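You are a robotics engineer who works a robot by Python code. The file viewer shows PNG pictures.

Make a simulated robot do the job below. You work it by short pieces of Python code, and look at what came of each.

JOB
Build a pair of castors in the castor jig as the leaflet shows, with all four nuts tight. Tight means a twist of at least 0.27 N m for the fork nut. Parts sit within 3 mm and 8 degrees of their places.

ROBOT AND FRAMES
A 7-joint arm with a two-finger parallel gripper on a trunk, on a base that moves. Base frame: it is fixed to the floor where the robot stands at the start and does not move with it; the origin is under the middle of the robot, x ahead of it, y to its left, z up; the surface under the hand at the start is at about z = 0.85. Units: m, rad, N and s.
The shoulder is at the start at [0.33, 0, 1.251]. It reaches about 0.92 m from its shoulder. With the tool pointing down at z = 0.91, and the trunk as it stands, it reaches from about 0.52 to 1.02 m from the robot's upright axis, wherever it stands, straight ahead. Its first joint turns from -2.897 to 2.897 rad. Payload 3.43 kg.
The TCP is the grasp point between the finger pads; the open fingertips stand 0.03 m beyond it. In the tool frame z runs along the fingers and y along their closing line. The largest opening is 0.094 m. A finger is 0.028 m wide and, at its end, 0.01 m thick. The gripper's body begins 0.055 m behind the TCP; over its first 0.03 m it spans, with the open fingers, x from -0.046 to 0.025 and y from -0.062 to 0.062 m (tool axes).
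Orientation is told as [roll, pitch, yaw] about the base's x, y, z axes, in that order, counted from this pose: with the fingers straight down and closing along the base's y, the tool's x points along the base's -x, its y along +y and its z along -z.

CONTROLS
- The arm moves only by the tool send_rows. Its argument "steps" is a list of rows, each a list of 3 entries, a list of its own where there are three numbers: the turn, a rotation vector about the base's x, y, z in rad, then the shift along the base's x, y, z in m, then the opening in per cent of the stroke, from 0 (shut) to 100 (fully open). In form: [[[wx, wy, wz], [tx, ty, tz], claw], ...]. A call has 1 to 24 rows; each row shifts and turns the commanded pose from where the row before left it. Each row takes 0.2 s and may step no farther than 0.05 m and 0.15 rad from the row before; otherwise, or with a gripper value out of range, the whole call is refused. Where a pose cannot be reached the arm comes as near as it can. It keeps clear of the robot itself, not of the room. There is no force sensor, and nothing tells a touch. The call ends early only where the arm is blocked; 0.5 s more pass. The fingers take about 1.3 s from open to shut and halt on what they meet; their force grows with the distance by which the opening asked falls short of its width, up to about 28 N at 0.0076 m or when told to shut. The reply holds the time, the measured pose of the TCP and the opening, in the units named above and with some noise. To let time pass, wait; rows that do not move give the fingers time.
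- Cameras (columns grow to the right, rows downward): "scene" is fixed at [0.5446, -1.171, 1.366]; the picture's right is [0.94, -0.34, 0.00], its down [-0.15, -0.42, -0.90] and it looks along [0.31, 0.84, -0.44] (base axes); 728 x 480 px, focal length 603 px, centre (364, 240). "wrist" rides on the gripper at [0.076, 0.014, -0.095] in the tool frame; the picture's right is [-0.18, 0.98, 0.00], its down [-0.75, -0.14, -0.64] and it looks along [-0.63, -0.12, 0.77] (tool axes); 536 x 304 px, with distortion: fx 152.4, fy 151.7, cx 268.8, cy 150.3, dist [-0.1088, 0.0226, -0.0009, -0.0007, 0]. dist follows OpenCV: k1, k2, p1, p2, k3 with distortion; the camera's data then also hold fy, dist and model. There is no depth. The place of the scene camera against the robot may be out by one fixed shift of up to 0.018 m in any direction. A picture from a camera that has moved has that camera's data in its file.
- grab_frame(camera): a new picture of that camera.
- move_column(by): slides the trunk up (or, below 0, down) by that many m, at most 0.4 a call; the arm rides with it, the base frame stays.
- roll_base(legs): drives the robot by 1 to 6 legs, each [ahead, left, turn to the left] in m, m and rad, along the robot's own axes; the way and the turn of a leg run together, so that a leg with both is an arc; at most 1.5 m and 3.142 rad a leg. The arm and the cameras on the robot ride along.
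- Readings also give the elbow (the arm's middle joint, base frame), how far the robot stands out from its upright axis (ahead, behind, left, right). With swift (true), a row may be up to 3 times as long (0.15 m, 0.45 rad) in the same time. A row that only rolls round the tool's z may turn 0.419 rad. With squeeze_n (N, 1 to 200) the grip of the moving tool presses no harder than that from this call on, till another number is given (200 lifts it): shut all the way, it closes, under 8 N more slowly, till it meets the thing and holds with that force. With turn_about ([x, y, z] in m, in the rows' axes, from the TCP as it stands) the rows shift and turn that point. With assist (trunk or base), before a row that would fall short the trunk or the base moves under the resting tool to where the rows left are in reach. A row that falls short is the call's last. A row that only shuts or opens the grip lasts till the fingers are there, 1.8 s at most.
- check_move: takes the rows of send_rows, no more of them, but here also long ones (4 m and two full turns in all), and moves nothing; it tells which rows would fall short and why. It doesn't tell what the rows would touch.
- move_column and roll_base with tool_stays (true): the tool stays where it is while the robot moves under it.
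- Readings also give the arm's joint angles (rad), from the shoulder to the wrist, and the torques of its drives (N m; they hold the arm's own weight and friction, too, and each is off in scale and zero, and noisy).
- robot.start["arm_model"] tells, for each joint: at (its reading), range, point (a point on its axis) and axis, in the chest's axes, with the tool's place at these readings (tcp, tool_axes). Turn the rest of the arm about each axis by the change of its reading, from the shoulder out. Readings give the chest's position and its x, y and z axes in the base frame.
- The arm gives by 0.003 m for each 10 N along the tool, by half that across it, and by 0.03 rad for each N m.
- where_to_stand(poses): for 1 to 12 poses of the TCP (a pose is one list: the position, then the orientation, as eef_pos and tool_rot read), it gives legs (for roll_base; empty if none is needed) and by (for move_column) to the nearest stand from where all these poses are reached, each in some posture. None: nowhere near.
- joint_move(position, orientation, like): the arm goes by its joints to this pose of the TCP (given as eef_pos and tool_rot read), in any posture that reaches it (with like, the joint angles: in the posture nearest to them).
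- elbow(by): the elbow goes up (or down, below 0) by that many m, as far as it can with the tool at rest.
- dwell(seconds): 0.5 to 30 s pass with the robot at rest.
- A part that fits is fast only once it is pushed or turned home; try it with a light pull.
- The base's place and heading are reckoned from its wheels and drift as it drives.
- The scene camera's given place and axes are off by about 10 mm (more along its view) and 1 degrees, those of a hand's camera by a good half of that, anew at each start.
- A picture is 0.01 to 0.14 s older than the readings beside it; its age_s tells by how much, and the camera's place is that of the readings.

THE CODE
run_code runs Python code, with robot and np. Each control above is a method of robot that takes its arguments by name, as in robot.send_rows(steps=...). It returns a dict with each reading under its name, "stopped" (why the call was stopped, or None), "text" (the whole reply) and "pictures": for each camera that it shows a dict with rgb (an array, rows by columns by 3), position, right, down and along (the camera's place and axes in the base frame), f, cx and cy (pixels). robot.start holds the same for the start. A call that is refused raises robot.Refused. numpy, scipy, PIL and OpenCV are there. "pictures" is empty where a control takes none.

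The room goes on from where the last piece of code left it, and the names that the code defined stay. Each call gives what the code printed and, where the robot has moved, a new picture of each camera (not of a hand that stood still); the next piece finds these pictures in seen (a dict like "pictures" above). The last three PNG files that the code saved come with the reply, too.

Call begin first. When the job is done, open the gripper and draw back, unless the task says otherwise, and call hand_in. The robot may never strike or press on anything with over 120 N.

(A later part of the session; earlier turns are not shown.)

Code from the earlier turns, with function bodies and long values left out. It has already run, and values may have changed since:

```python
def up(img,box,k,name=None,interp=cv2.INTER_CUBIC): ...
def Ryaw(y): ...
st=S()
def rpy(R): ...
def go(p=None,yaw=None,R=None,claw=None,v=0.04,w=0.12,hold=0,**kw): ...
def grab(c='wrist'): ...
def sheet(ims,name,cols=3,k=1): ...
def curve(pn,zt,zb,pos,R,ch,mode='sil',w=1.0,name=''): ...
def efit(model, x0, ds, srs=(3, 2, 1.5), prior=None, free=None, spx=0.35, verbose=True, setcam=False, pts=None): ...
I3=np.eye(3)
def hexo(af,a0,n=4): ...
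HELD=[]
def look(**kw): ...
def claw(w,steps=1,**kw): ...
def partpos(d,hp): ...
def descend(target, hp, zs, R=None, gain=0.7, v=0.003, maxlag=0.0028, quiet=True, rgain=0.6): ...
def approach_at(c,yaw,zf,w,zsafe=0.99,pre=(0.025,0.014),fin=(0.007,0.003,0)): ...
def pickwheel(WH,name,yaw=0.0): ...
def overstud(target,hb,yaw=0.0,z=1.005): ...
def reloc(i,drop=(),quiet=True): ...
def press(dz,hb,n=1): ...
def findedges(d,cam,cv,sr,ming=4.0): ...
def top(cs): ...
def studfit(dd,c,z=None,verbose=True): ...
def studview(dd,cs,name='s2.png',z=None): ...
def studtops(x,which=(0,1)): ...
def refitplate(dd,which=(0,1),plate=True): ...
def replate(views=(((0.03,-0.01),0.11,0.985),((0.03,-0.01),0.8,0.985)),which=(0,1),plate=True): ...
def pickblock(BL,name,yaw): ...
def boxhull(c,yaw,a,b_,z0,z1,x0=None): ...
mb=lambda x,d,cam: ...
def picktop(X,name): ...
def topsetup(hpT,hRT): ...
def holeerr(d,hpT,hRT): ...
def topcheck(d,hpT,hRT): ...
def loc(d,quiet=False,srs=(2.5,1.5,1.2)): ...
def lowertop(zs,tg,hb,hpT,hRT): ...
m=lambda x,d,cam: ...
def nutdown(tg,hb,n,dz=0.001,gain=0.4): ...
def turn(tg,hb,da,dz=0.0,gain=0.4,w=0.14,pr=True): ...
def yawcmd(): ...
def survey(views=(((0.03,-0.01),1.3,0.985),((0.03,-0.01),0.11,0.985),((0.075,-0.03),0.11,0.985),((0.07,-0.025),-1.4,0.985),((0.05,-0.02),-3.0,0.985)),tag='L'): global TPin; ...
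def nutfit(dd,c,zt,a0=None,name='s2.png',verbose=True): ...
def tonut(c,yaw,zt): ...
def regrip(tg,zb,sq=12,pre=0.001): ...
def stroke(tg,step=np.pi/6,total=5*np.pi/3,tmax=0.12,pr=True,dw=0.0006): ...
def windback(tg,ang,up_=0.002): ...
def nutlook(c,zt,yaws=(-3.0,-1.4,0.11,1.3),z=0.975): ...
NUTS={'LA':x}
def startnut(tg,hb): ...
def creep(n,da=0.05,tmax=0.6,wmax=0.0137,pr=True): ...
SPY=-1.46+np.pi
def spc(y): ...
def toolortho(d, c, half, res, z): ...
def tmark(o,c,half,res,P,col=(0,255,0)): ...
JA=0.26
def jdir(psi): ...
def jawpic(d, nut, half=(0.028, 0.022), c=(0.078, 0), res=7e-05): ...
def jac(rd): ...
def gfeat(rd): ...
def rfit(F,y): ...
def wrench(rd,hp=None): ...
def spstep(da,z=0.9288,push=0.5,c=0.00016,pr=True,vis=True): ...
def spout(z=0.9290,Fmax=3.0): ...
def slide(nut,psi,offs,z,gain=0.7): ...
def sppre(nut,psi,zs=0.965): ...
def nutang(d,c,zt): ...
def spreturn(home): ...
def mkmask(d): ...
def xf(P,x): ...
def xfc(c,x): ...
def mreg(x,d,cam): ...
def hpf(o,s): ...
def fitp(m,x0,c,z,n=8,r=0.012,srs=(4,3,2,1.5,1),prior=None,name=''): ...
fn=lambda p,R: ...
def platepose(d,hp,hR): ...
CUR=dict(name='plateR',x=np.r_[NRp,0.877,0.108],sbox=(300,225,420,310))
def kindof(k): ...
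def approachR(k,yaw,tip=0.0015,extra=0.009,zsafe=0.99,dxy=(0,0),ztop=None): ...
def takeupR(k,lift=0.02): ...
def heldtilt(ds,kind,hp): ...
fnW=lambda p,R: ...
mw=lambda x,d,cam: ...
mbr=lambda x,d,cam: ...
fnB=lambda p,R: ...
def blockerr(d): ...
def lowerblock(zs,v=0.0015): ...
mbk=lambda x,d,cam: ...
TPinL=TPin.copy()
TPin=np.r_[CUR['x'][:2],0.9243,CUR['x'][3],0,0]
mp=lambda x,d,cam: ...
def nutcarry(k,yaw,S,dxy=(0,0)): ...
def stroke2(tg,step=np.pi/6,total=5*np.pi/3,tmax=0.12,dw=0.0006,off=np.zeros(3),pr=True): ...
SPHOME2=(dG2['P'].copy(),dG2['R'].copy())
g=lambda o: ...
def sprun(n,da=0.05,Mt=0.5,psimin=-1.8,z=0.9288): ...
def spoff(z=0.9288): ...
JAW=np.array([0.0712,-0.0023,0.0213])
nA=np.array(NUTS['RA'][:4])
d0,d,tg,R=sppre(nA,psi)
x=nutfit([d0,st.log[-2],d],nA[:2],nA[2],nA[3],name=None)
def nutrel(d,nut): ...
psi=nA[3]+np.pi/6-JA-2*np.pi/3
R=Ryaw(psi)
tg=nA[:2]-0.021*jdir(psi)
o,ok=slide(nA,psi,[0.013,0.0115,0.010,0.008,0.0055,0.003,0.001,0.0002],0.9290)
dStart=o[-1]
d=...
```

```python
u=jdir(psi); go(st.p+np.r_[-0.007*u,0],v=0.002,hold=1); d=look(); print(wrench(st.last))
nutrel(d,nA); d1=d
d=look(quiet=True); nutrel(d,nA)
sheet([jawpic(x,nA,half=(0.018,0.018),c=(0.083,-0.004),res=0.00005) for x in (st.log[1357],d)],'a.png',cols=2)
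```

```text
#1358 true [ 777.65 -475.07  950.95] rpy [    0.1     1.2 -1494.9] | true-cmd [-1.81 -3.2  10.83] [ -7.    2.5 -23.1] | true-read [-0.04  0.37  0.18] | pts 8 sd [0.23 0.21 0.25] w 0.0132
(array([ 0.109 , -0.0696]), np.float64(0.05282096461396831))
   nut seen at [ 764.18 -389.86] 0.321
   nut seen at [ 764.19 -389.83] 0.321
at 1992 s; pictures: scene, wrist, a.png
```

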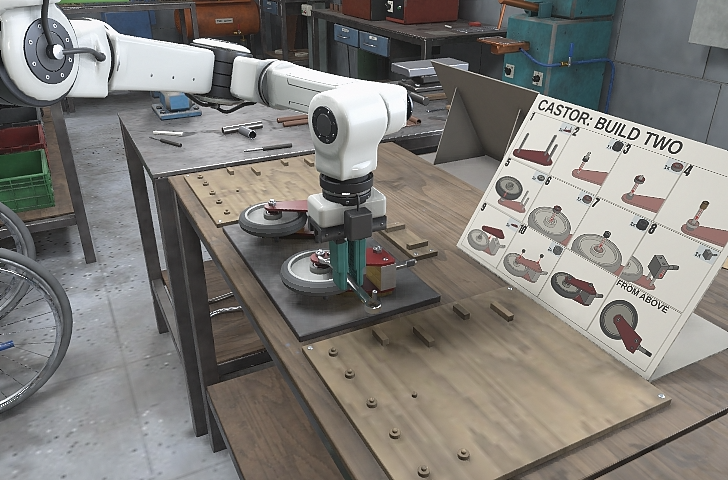

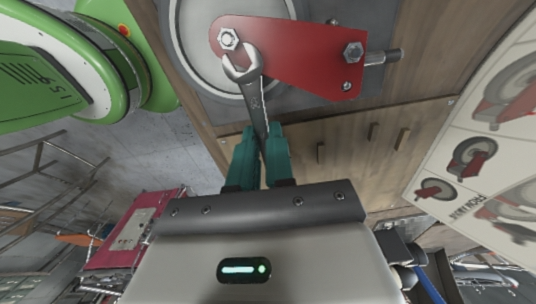

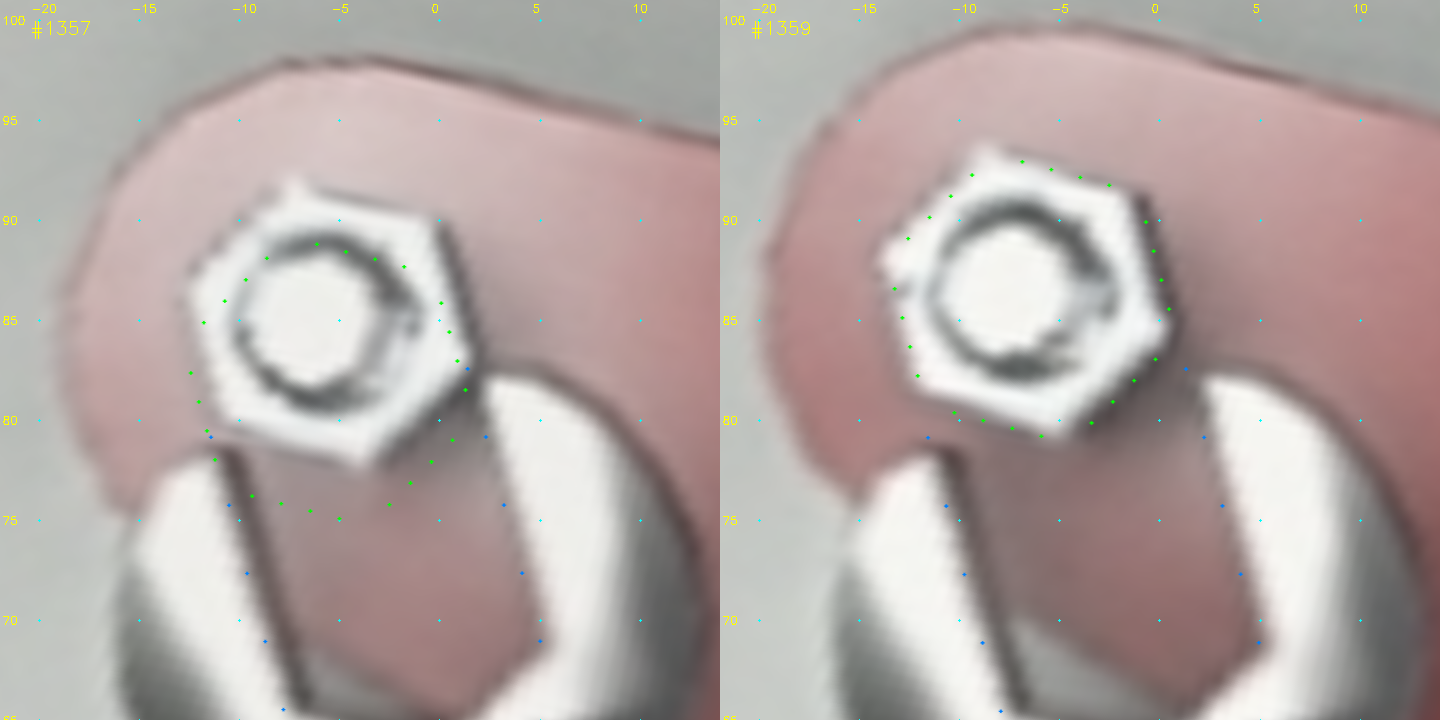

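```python
JAW=np.array([0.0712,-0.0020,0.0213]); nA[:2]=[0.7642,-0.38985]; nA[3]=0.325; psi=nA[3]+np.pi/6-JA-2*np.pi/3
def enter(nut,psi,z=0.9291,n=24):
    u=jdir(psi); nn=np.array([-u[1],u[0]]); d=st.log[-1]; flip=1
    for i in range(n):
        x=nutrel(d,nut); p=partpos(d,JAW); e=x[:2]-p[:2]; F,M=wrench(st.last); off=e@u; side=e@nn
        print('  off %.1f side %.2f z %.1f yaw %.3f push %.1f sideF %.1f twist %.2f'%(off*1e3,side*1e3,p[2]*1e3,rpy(d['R'])[2],F@u,F@nn,M))
        if off<0.0118: return d,True
        if F@u>3.0: adv=-0.0008; s=0
        elif F@u>1.1:
            adv=0.0; s=-0.0004*np.sign(F@nn) if abs(F@nn)>0.4 else 0.0004*flip; flip=-flip if i%3==0 else flip
        else: adv=0.001 if (abs(side)<0.0004 or off>0.0165) else 0.0002; s=0.6*side
        go(st.p+np.r_[adv*u+s*nn,0.4*(z-p[2])],v=0.003,hold=1); d=look(quiet=True)
    return d,False
d,ok=enter(nA,psi); print(ok)
sheet([jawpic(x,nA,half=(0.018,0.018),c=(0.08,-0.004),res=0.00005) for x in (st.log[-3],d)],'a.png',cols=2)
```

```text
nut seen at [ 764.2  -389.83] 0.315
  off 15.5 side 1.16 z 929.7 yaw -1.495 push -0.1 sideF -0.1 twist 0.05
   nut seen at [ 764.22 -389.89] 0.313
  off 15.5 side 1.23 z 929.3 yaw -1.495 push 0.1 sideF 0.2 twist 0.04
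   nut seen at [ 764.22 -389.71] 0.321
  off 14.8 side 0.55 z 929.5 yaw -1.495 push -0.1 sideF -0.1 twist -0.03
   nut seen at [ 764.17 -389.86] 0.307
  off 15.4 side -0.11 z 929.4 yaw -1.495 push 0.1 sideF 0.3 twist 0.05
   nut seen at [ 764.25 -389.91] 0.318
  off 15.4 side -0.10 z 929.3 yaw -1.495 push 0.1 sideF 0.1 twist 0.02
   nut seen at [ 763.75 -389.81] 0.315
  off 13.8 side -0.01 z 928.6 yaw -1.494 push 0.4 sideF 0.1 twist -0.04
   nut seen at [ 764.36 -389.39] 0.314
  off 14.1 side -0.52 z 928.6 yaw -1.500 push 2.6 sideF 0.9 twist 0.03
   nut seen at [ 764.29 -389.09] 0.314
  off 14.1 side -0.49 z 928.8 yaw -1.501 push 3.0 sideF 0.8 twist -0.06
   nut seen at [ 763.83 -389.66] 0.325
  off 13.0 side 0.37 z 928.2 yaw -1.496 push -0.2 sideF 0.9 twist -0.01
   nut seen at [ 763.97 -389.94] 0.328
  off 12.6 side 0.27 z 929.1 yaw -1.498 push 0.7 sideF 1.5 twist -0.04
   nut seen at [ 763.27 -390.01] 0.336
  off 11.3 side 0.38 z 930.9 yaw -1.496 push 0.8 sideF 1.4 twist -0.01
True
at 1997 s; pictures: scene, wrist, a.png
```

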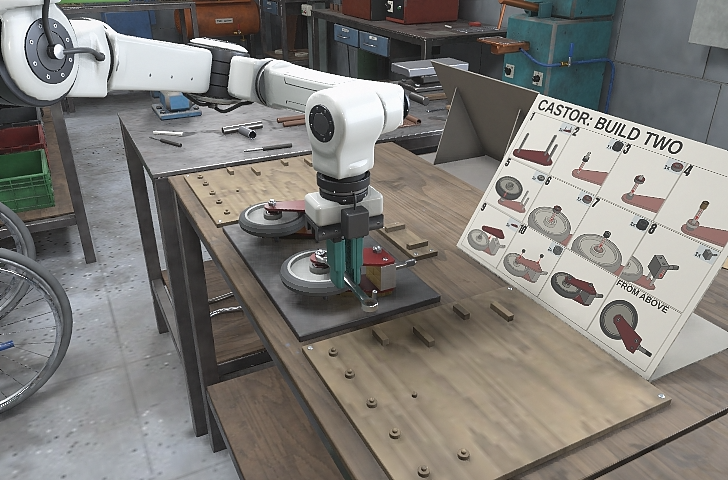

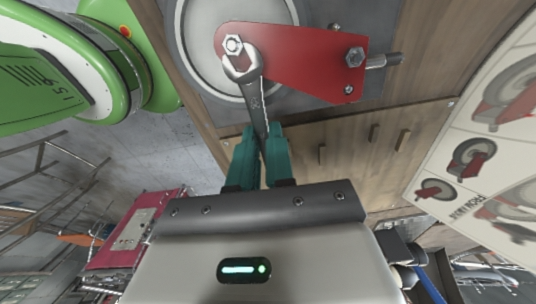

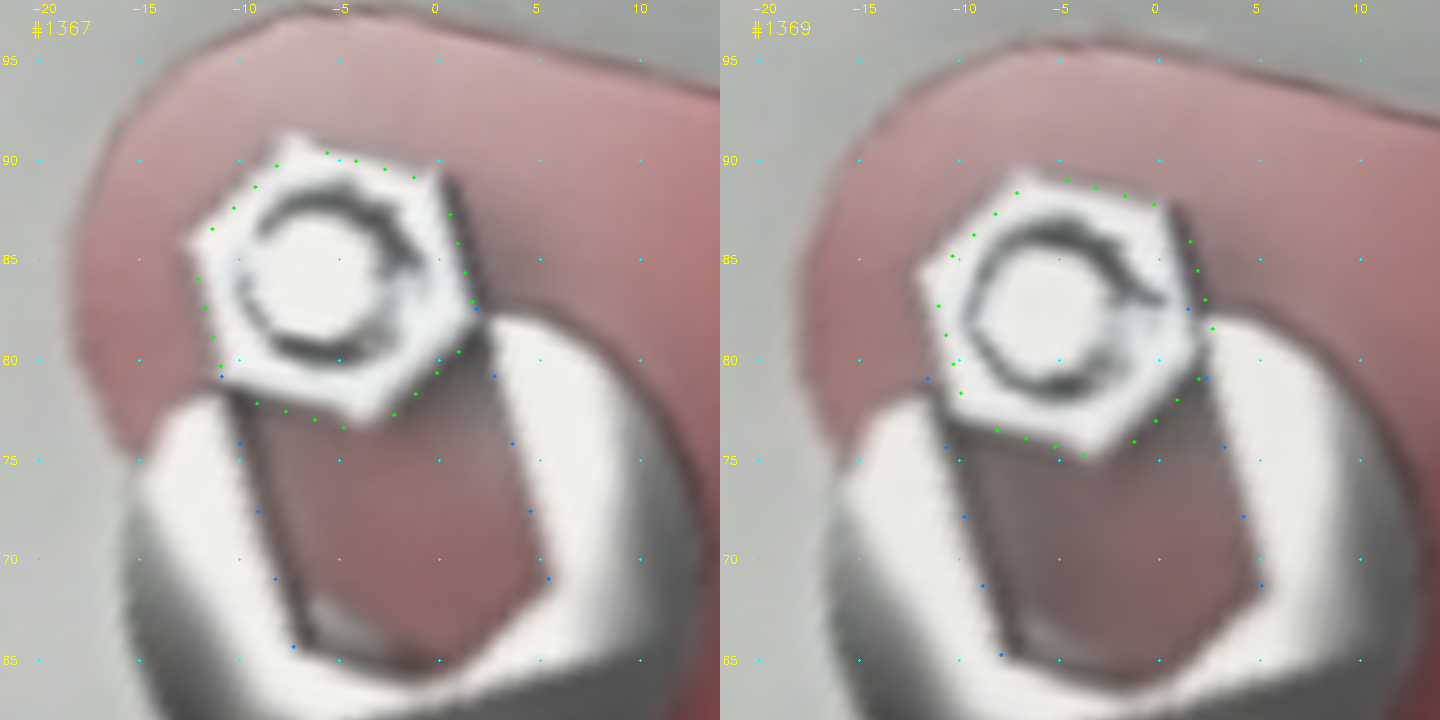

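```python
nA[:2]=[0.7638,-0.3899]; psi=rpy(st.log[-1]['R'])[2]
o,ok=slide(nA,psi,[0.0095,0.008,0.0055,0.003,0.001,0.0002],0.9290)
dStart=d=o[-1]
if ok:
    M,F,d=spstep(0); HH,d=sprun(30,da=0.04,Mt=0.52,psimin=-3.6,z=0.929)
sheet([jawpic(x,nA) for x in (dStart,d)],'a.png',cols=2)
```

```text
off 10.7 (aim 9.5) side 0.03 z 929.7 rpy [   -1.     1. -1496.] push -0.2 sideF -0.1 twist 0.04 w 0.0132
  off 8.1 (aim 8.0) side 0.24 z 928.4 rpy [   -0.     3. -1495.] push -0.2 sideF -0.3 twist 0.01 w 0.0132
  off 6.0 (aim 5.5) side -0.06 z 928.3 rpy [    0.     2. -1495.] push -0.3 sideF 0.2 twist 0.05 w 0.0132
  off 2.9 (aim 3.0) side -0.41 z 928.4 rpy [    1.     2. -1497.] push 0.5 sideF 1.1 twist 0.02 w 0.0132
  off 0.5 (aim 1.0) side -0.10 z 928.0 rpy [    0.     1. -1495.] push 0.2 sideF 0.5 twist -0.02 w 0.0132
  off 0.9 (aim 0.2) side 0.01 z 927.7 rpy [    0.     1. -1494.] push 0.0 sideF 0.4 twist 0.01 w 0.0132
  yaw -1.494 (lag -0.023) twist 0.06 F [-0.6  0.2] tq7 0.02 jaw [ 764.  -390.8  928.1] w 0.0132
  yaw -1.519 (lag -0.017) twist 0.07 F [-0.1  0.5] tq7 0.07 jaw [ 764.3 -388.9  930.4] w 0.0132
  yaw -1.550 (lag -0.018) twist 0.07 F [-0.5  1.4] tq7 0.04 jaw [ 764.  -388.8  929.8] w 0.0132
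  yaw -1.581 (lag -0.019) twist 0.12 F [-0.9  1. ] tq7 0.06 jaw [ 763.8 -389.3  929.3] w 0.0132
  yaw -1.620 (lag -0.018) twist 0.22 F [-1.2 -1.6] tq7 0.14 jaw [ 764.2 -389.1  930.4] w 0.0132
  yaw -1.657 (lag -0.015) twist 0.18 F [-1.6 -1.1] tq7 0.07 jaw [ 763.9 -390.   929.5] w 0.0132
  yaw -1.692 (lag -0.011) twist 0.22 F [-0.8 -2. ] tq7 0.18 jaw [ 763.9 -390.3  930. ] w 0.0132
  yaw -1.734 (lag -0.013) twist 0.24 F [ 0.1 -1. ] tq7 0.25 jaw [ 764.3 -389.9  929.5] w 0.0132
  yaw -1.776 (lag -0.014) twist 0.27 F [-1.4 -0.4] tq7 0.18 jaw [ 764.2 -390.2  929.3] w 0.0132
  yaw -1.814 (lag -0.013) twist 0.43 F [-1.4  2.9] tq7 0.29 jaw [ 765.3 -388.8  929.1] w 0.0132
  yaw -1.848 (lag -0.006) twist 0.42 F [-0.7  2.1] tq7 0.34 jaw [ 765.  -389.4  929.1] w 0.0132
  yaw -1.879 (lag -0.007) twist 0.50 F [-0.9  1.9] tq7 0.40 jaw [ 765.6 -388.9  929.1] w 0.0132
  yaw -1.917 (lag -0.016) twist 0.53 F [-2.2  1.9] tq7 0.34 jaw [ 764.9 -389.9  929.3] w 0.0132
  yaw -1.938 (lag -0.007) twist 0.47 F [-1.   1.6] tq7 0.36 jaw [ 765.2 -389.   929.3] w 0.0132
  yaw -1.974 (lag -0.012) twist 0.45 F [-1.   1.3] tq7 0.35 jaw [ 765.5 -390.   928.9] w 0.0132
  yaw -1.992 (lag 0.000) twist 0.64 F [-1.5  1.9] tq7 0.49 jaw [ 765.5 -390.   928.6] w 0.0132
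at 2009 s; pictures: scene, wrist, a.png
```

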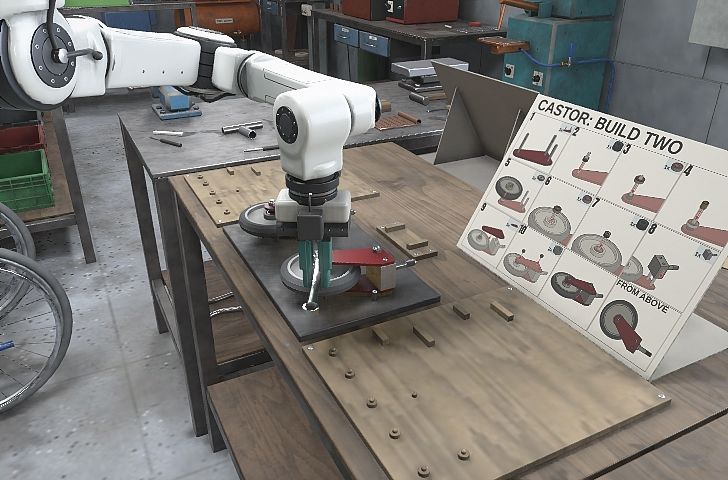

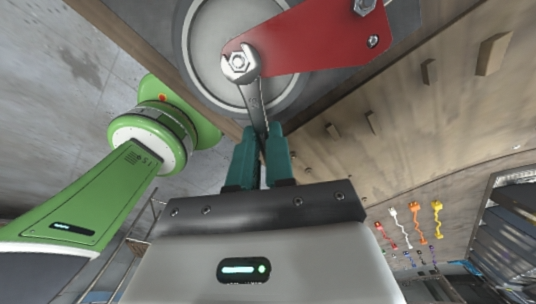

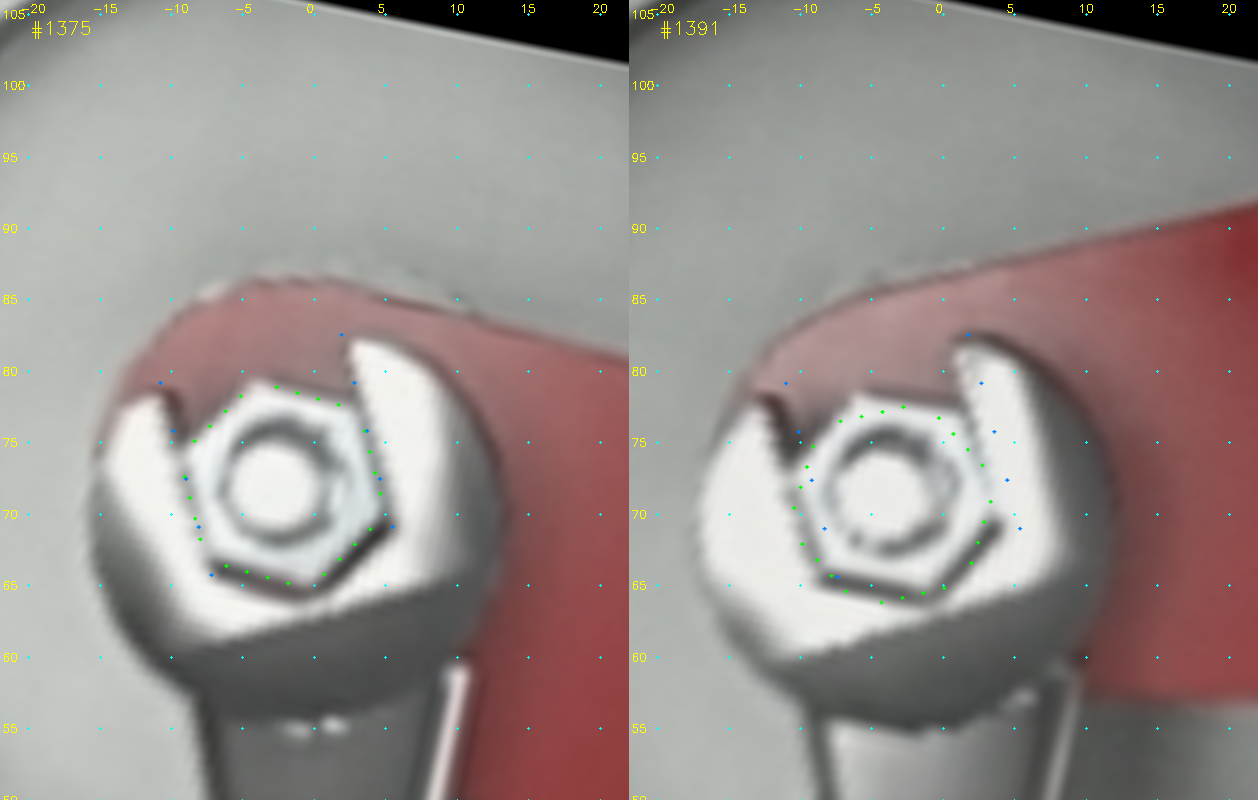

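```python
M,F,d=spstep(0.015)
print('M',M)
d,ok=spoff(0.929)
print(ok, d['P'])
```

```text
yaw -2.005 (lag 0.002) twist 0.87 F [-2.2  1.9] tq7 0.67 jaw [ 765.3 -390.4  929. ] w 0.0133
M 0.8689566439549756
  yaw -2.000 (lag -0.008) twist 0.64 F [-2.   1.8] tq7 0.46 jaw [ 765.  -390.8  929. ] w 0.0133
  yaw -1.987 (lag -0.010) twist 0.46 F [-0.9  0.8] tq7 0.38 jaw [ 765.  -389.6  929.4] w 0.0133
  yaw -1.977 (lag -0.015) twist 0.19 F [ 0.8 -2. ] tq7 0.30 jaw [ 764.7 -390.6  929.2] w 0.0132
  yaw -1.967 (lag -0.021) twist 0.13 F [ 0.6 -1.7] tq7 0.22 jaw [ 765.2 -390.5  928.5] w 0.0132
  yaw -1.956 (lag -0.025) twist 0.06 F [ 1.2 -0.8] tq7 0.16 jaw [ 765.6 -390.4  929.4] w 0.0134
  yaw -1.937 (lag -0.025) twist 0.05 F [ 1.  -0.4] tq7 0.12 jaw [ 765.7 -390.8  928.7] w 0.0134
  yaw -1.935 (lag -0.023) twist 0.01 F [ 1.3 -0.2] tq7 0.10 jaw [ 765.4 -390.9  928.3] w 0.0134
  out 0.8: yaw -1.933 twist 0.03 pull 0.5 side -1.5 z 928.3
  out 3.3: yaw -1.938 twist 0.03 pull -0.1 side -0.2 z 928.7
  out 4.3: yaw -1.933 twist 0.02 pull 0.2 side -1.6 z 929.2
  out 6.5: yaw -1.933 twist 0.04 pull -0.4 side 0.3 z 929.1
  out 9.4: yaw -1.932 twist 0.04 pull 0.0 side -0.6 z 928.2
  out 11.6: yaw -1.932 twist 0.01 pull -0.3 side 0.1 z 927.7
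  out 15.0: yaw -1.935 twist 0.01 pull -0.3 side 0.4 z 929.7
  out 18.6: yaw -1.933 twist 0.00 pull -0.5 side 0.1 z 928.7
  out 20.9: yaw -1.933 twist 0.02 pull -0.3 side 0.4 z 928.8
True [ 0.739  -0.4798  0.9631]
at 2020 s; pictures: scene, wrist
```

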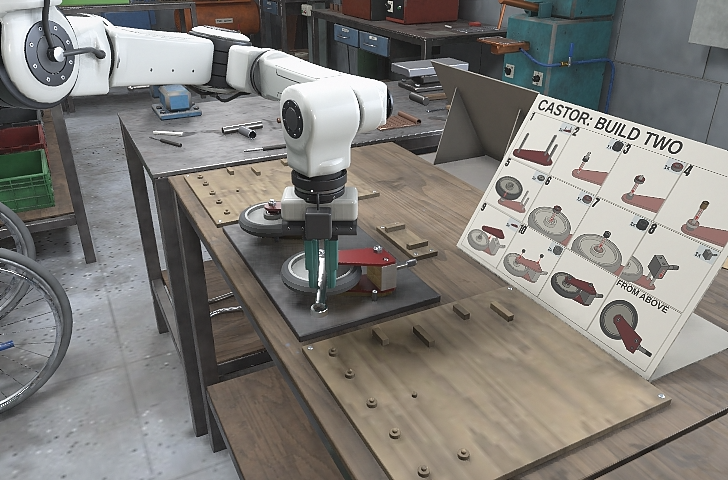

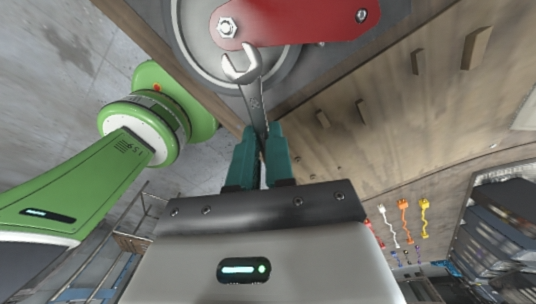

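```python
print(yawcmd(), SPY)
d,ok=spreturn(SPHOME2)
print(ok, d['P'], rpy(d['R']), st.p)
```

```text
-1.9117046529677735 1.6815926535897932
  z 919.5 (aim 919.8) err [1.84 1.95] rpy [   4.   -4. 1680.] tq [18.97 -8.46  3.04 -0.75  0.03  0.05] w 0.0134
  z 905.7 (aim 906.8) err [-1.43 -0.59] rpy [   7.   -2. 1679.] tq [18.95 -8.35  3.48 -0.72  0.07 -0.02] w 0.0134
  z 900.7 (aim 900.8) err [-0.16 -0.06] rpy [  -3.   -1. 1679.] tq [18.76 -8.74  3.36 -0.75  0.07 -0.02] w 0.0134
  z 899.0 (aim 897.8) err [0.78 0.13] rpy [   5.   -2. 1681.] tq [19.5  -8.16  3.07 -0.74 -0.13 -0.02] w 0.0134
  z 895.4 (aim 895.8) err [-0.39 -0.53] rpy [   5.   -3. 1680.] tq [19.01 -8.3   2.99 -0.77  0.02  0.03] w 0.0134
  z 894.3 (aim 894.8) err [-0.29 -0.05] rpy [   5.   -1. 1680.] tq [18.67 -8.25  2.68 -0.7   0.02  0.02] w 0.0134
True [ 0.9654 -0.2656  0.8943] [ 0.0051 -0.0015  1.6801] [ 0.9675 -0.2611  0.8836]
at 2034 s; pictures: scene, wrist
```

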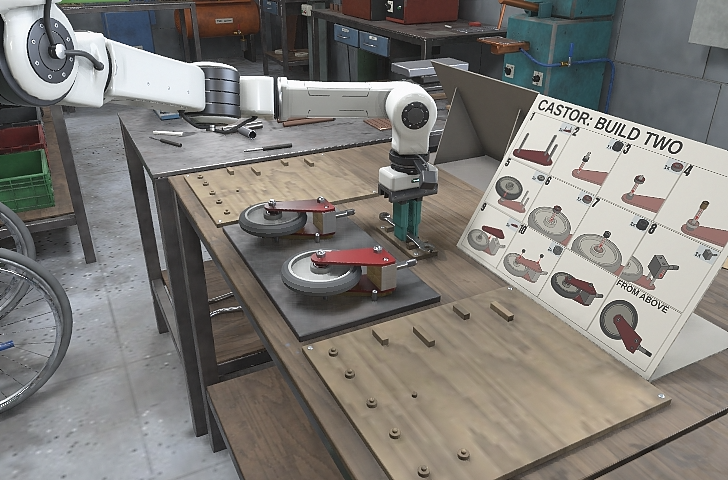

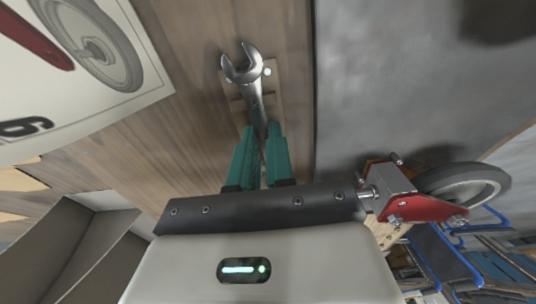

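```python
go(st.p+[0,0,0.0005]); claw(0.017); claw(0.03); HELD[:]=[]
go(st.p+[0,0,0.02],v=0.006); go(st.p+[0,0,0.11],v=0.025,hold=1)
d=look(quiet=True); print(d['P'], d['read']['gripper_width'])
up(grab('scene')['rgb'],(225,180,455,320),4,'sc.png')
```

```text
[ 0.9658 -0.2642  1.0251] 0.03
at 2038 s; pictures: scene, wrist, sc.png
```

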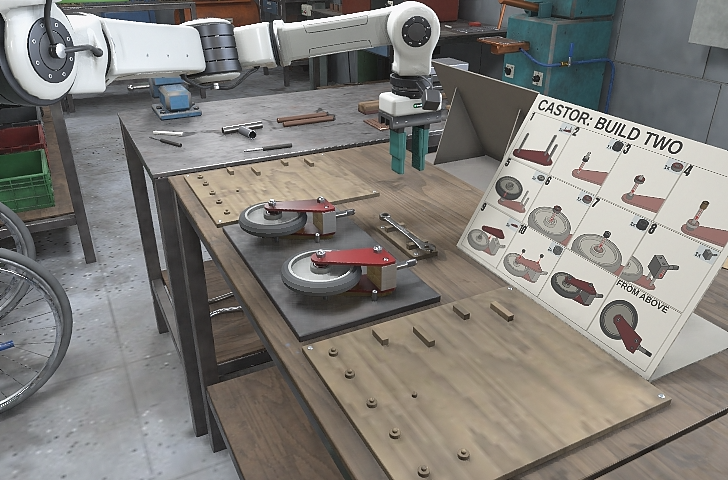

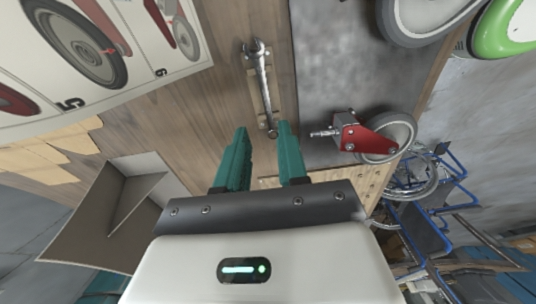

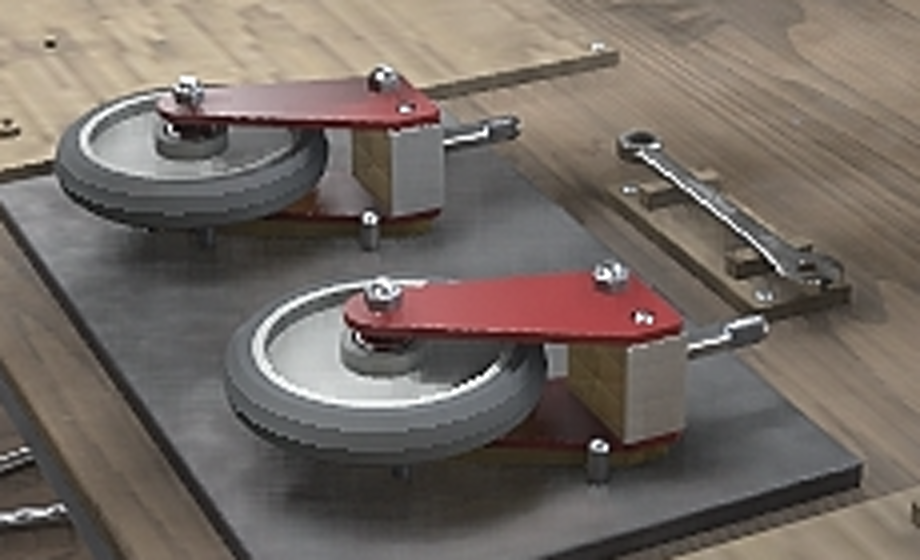

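```python
print(CUR['x'])
TPinR0=TPin.copy()
go([0.85,-0.33,1.01],yaw=1.3,hold=1)
ddR=survey(tag='R')
print('before',(TPinR0*1e3).round(1),'after',(TPin*1e3).round(1))
```

```text
[ 0.7638 -0.3906  0.877   0.1061]
n 446 med|r| 0.11 x [ 764.16 -389.67  923.98   88.78    3.25   -6.49] sd [0.09 0.09 0.19 0.83 4.65 2.98]
n 212 med|r| 0.11 x [ 764.4  -389.3   911.     -0.05    4.4 ] sd [0.07 0.06 0.11 3.84 3.95]
before [ 764.5 -389.9  924.2   92.2    7.2  -10.8] after [ 764.2 -389.7  924.    88.8    3.2   -6.5]
at 2053 s; pictures: scene, wrist, s1.png
```

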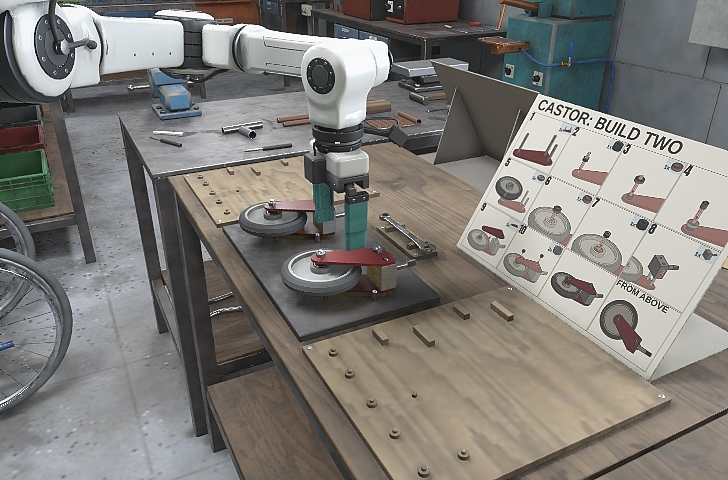

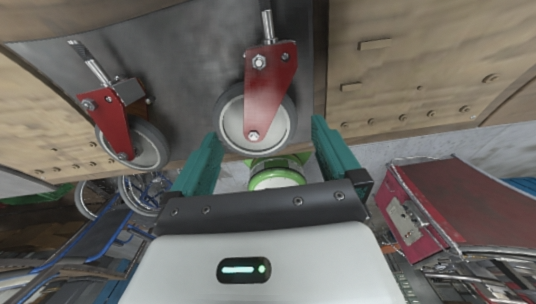

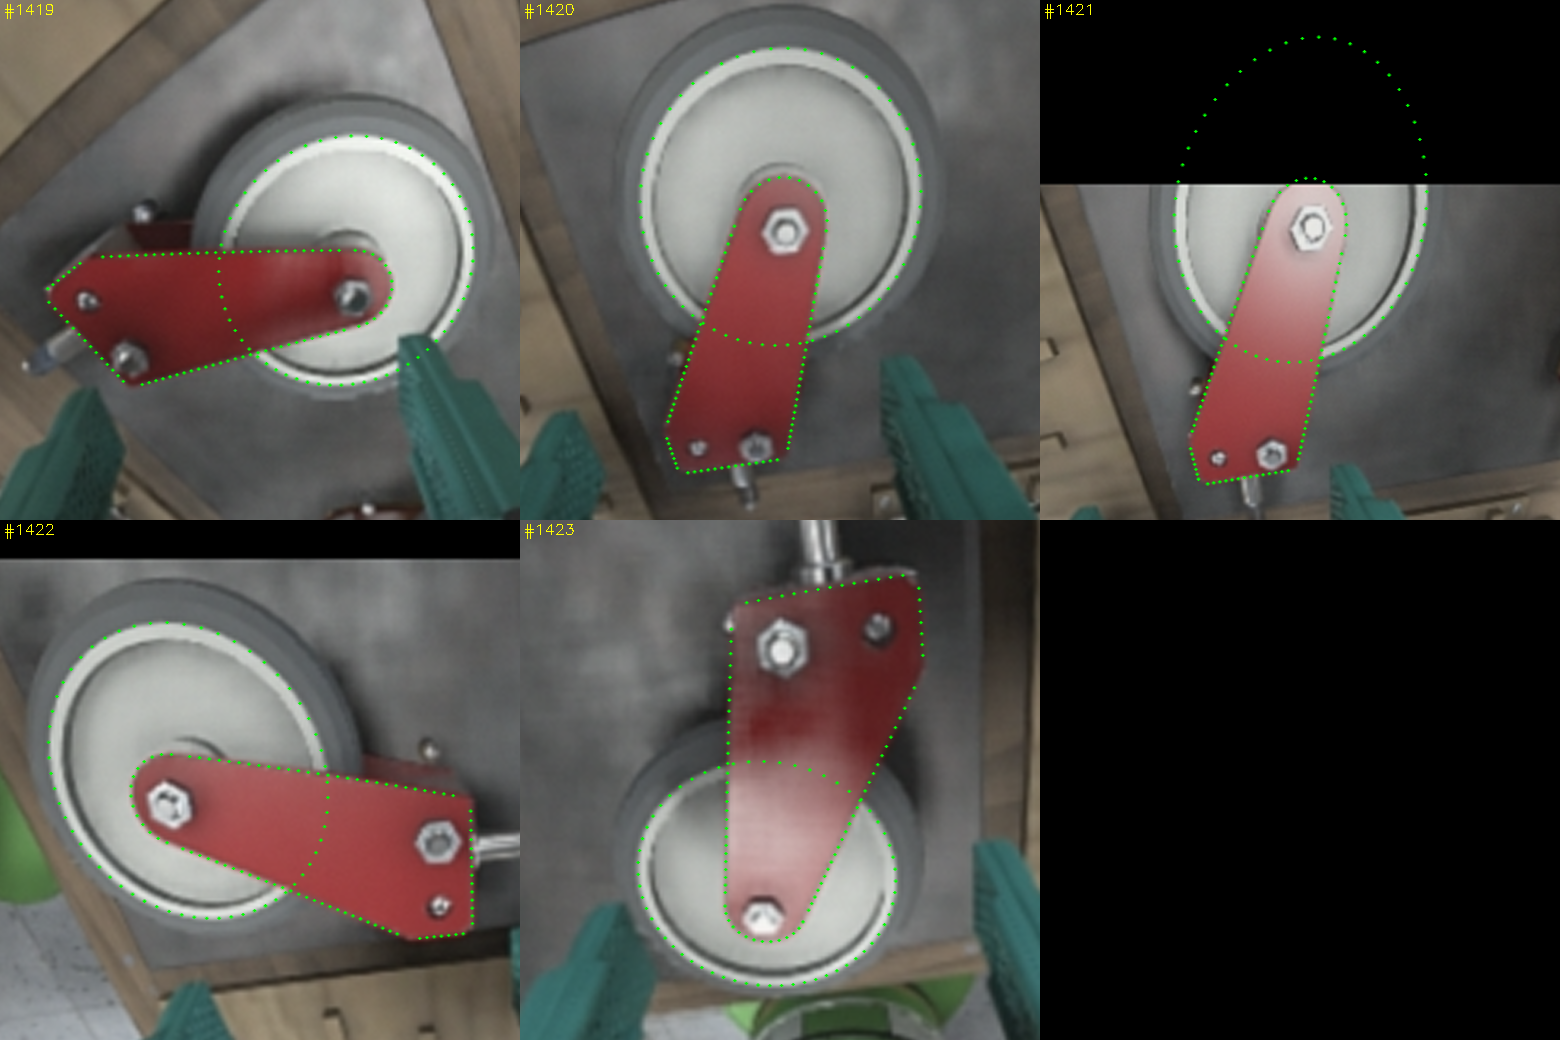

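```python
TPinR=TPin.copy(); CURxR=CUR['x'].copy()
go([st.p[0],st.p[1],1.01],v=0.015)
go([0.80,-0.26,1.01],yaw=-1.4); go([0.79,-0.19,1.01],yaw=0.11,hold=1)
TPin=TPinL.copy(); TPin[:2]=[0.7405,-0.171]
CUR['x']=np.r_[0.7405,-0.171,0.877,0.10]
ddL=survey(views=(((0.03,-0.01),1.3,0.985),((0.03,-0.01),0.11,0.985),((0.06,-0.025),0.11,0.985),((0.07,-0.025),-1.4,0.985)),tag='L')
print('before',(TPinL*1e3).round(1),'after',(TPin*1e3).round(1))
```

```text
n 362 med|r| 0.12 x [ 741.82 -170.74  923.48   92.57   -5.66   -5.88] sd [0.1  0.1  0.24 0.94 4.68 3.32]
n 175 med|r| 0.10 x [ 741.18 -171.18  911.01  -10.15   -4.22] sd [0.08 0.06 0.12 4.36 4.8 ]
before [ 739.3 -169.1  924.1  101.3    4.3   -7.2] after [ 741.8 -170.7  923.5   92.6   -5.7   -5.9]
at 2071 s; pictures: scene, wrist, s1.png
```

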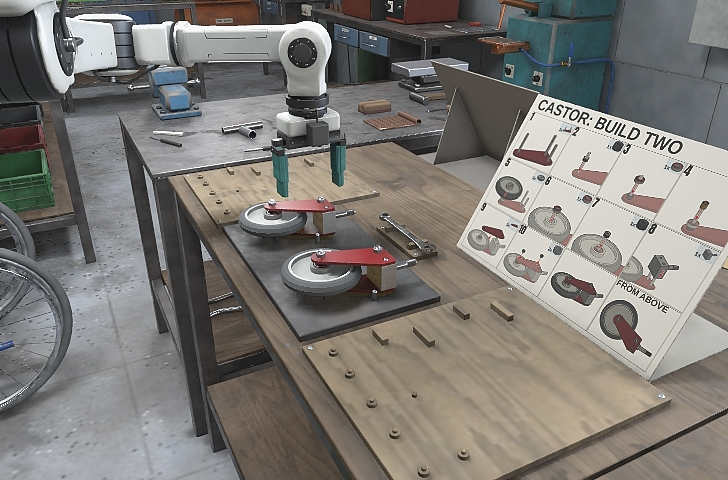

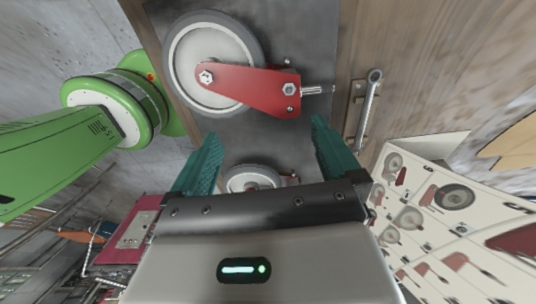

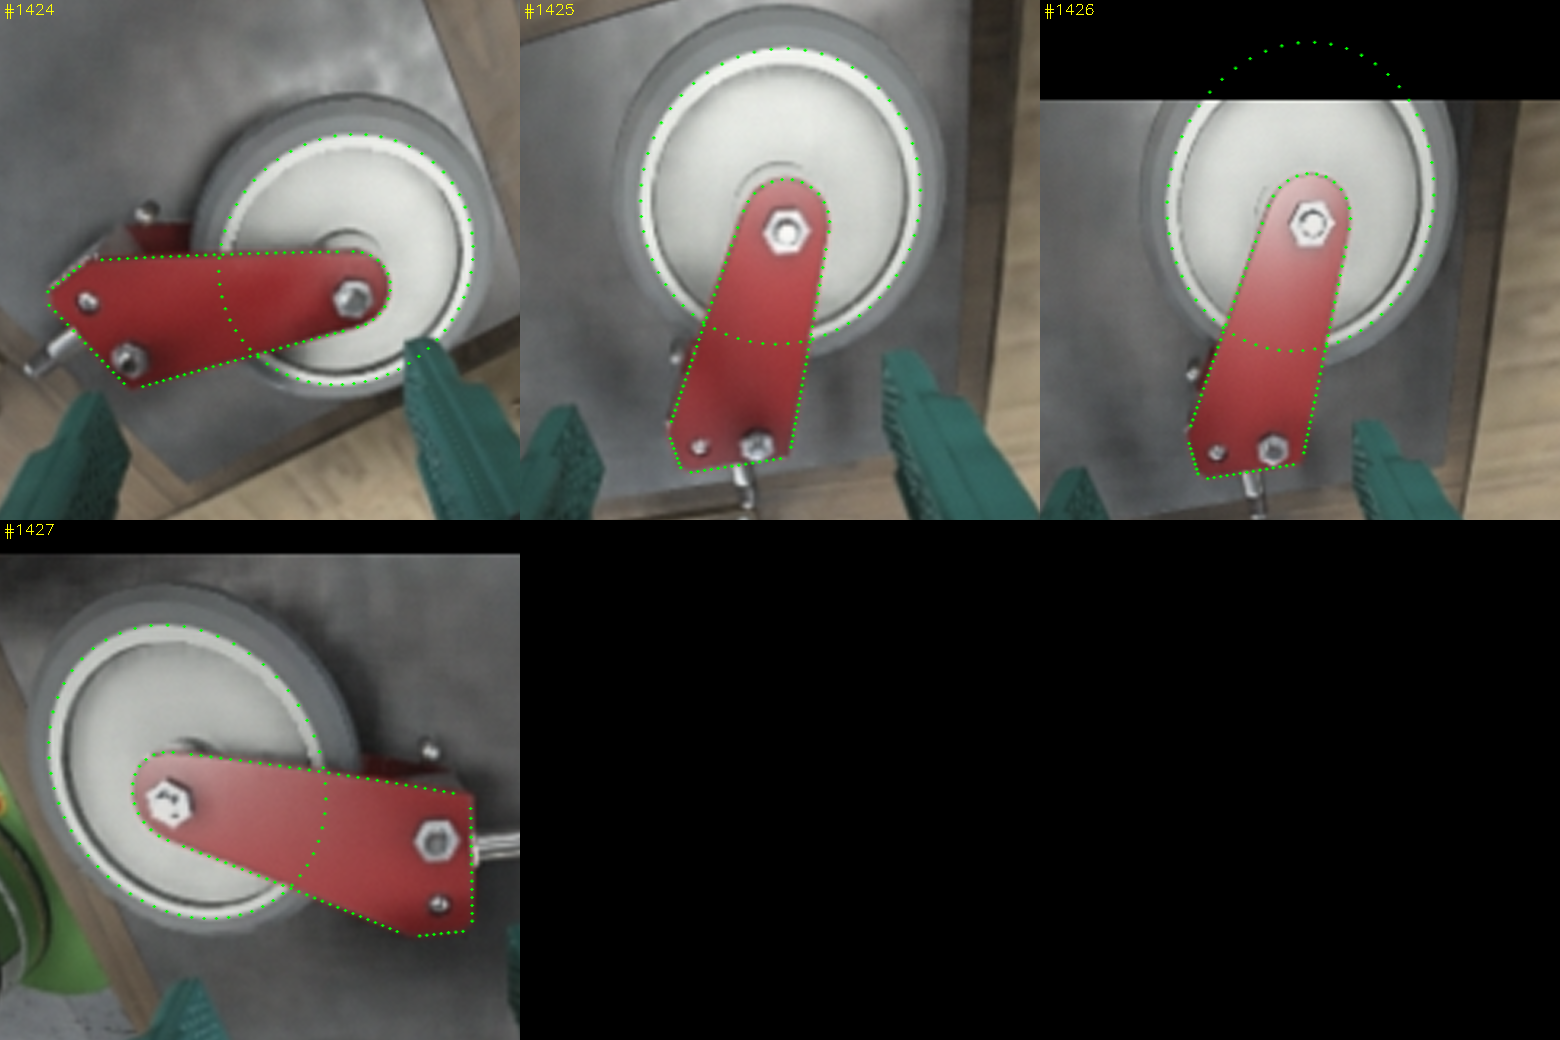

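```python
go([st.p[0],st.p[1],1.06],v=0.02); go([0.74,-0.30,1.09],yaw=0.0,claw=100,hold=2)
r=robot.dwell(seconds=3)
d=look(quiet=True); print(d['P'], d['read']['gripper_width'])
im=grab('scene')['rgb']
up(im,(450,90,728,385),5,'leaf.png')
up(im,(225,180,455,320),5,'sc.png')
```

```text
[ 0.7371 -0.3049  1.1024] 0.0941
at 2078 s; pictures: scene, wrist, leaf.png, sc.png
```

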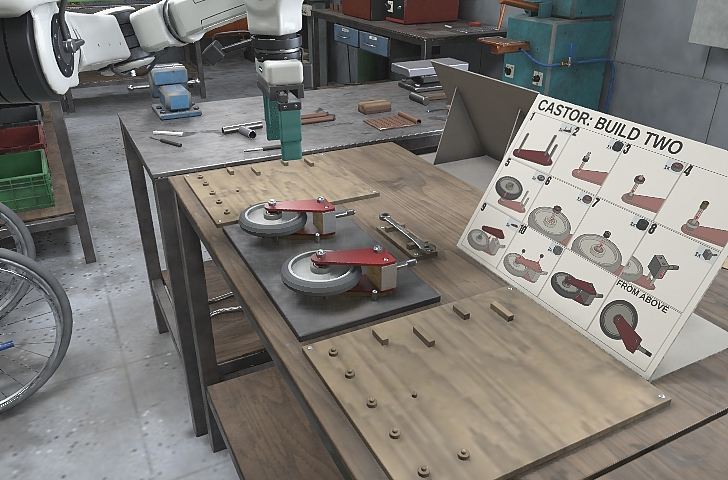

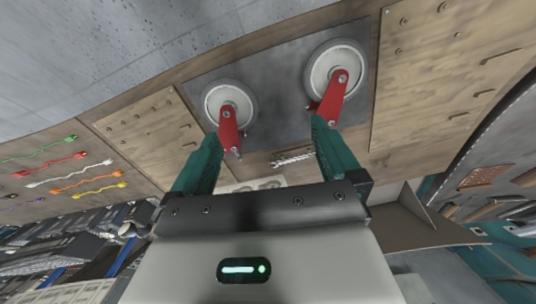

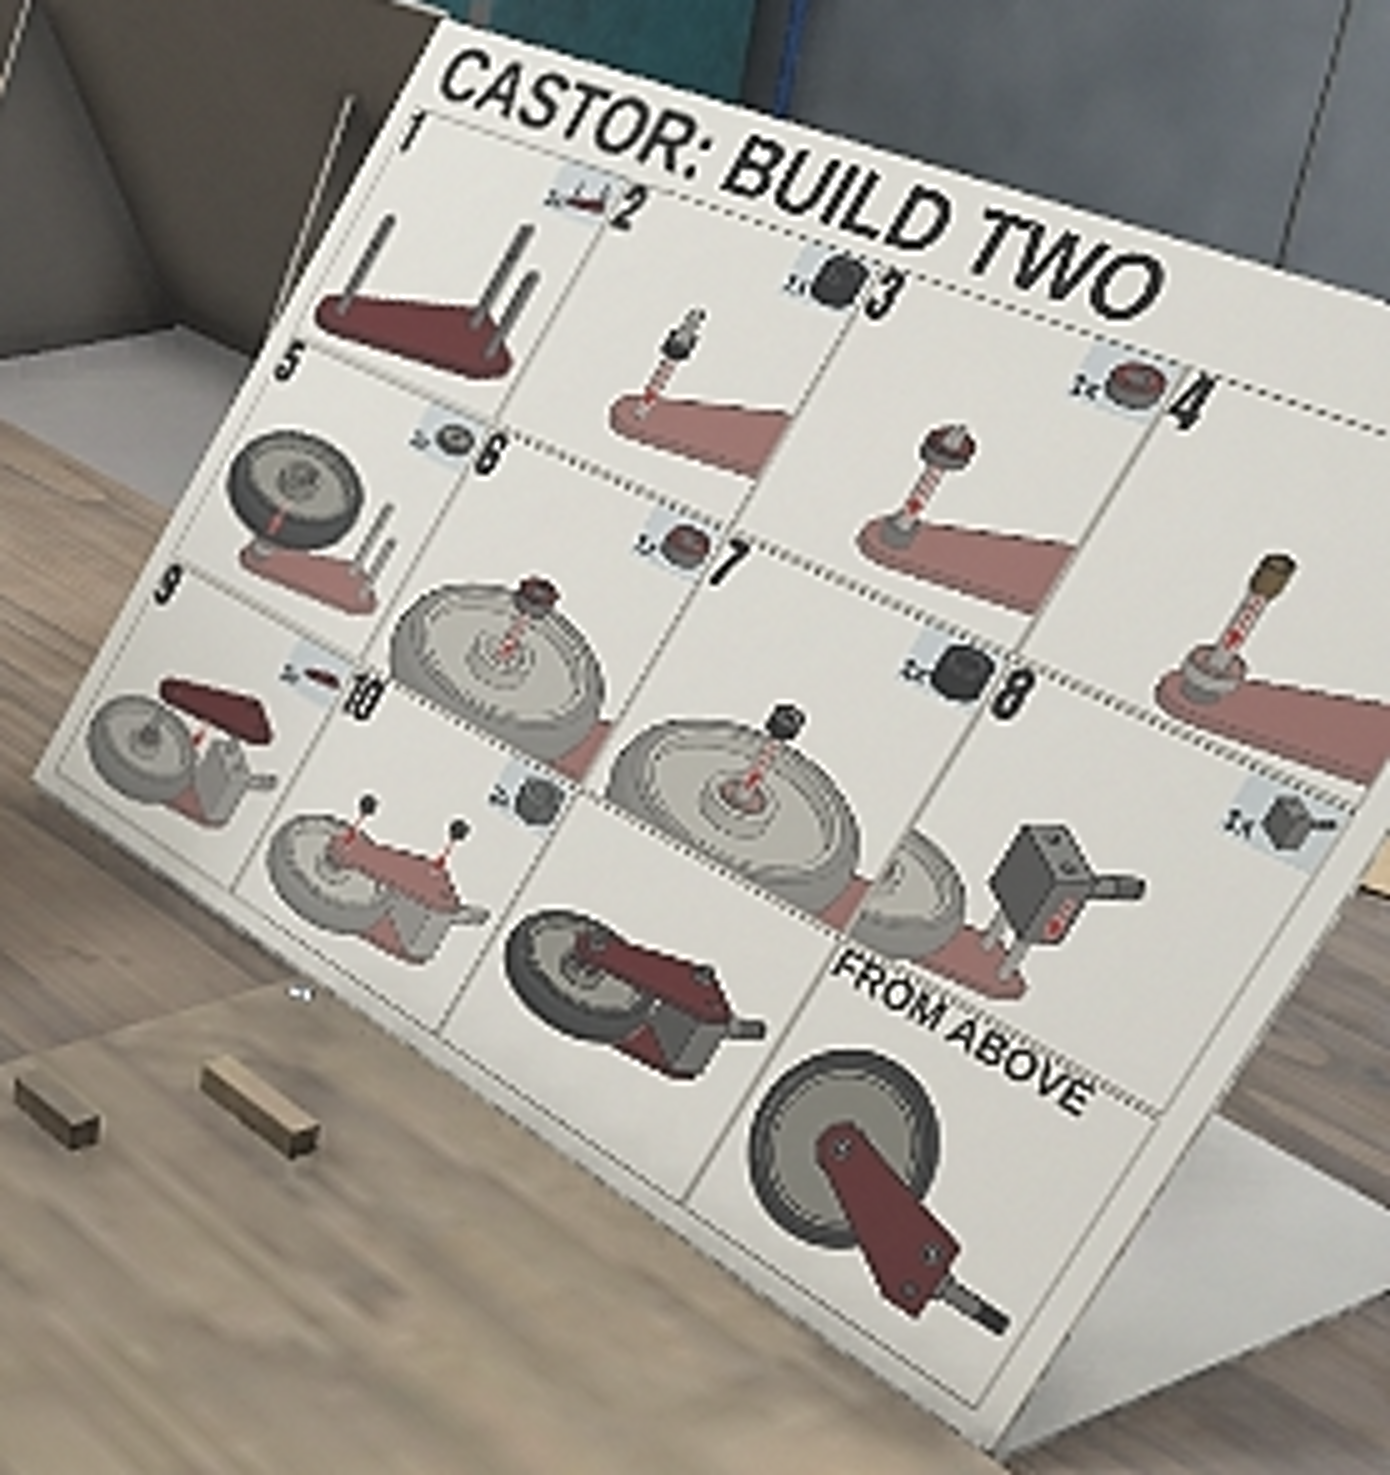

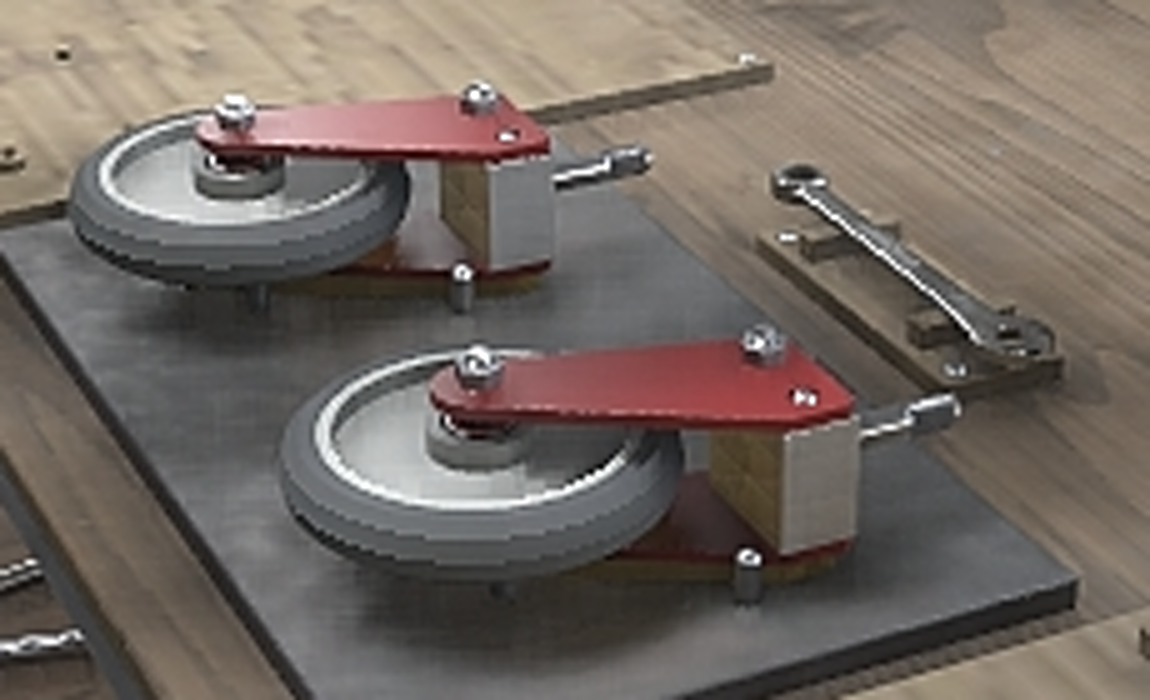

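Request:
hand_in()

```text
Handed in.
```

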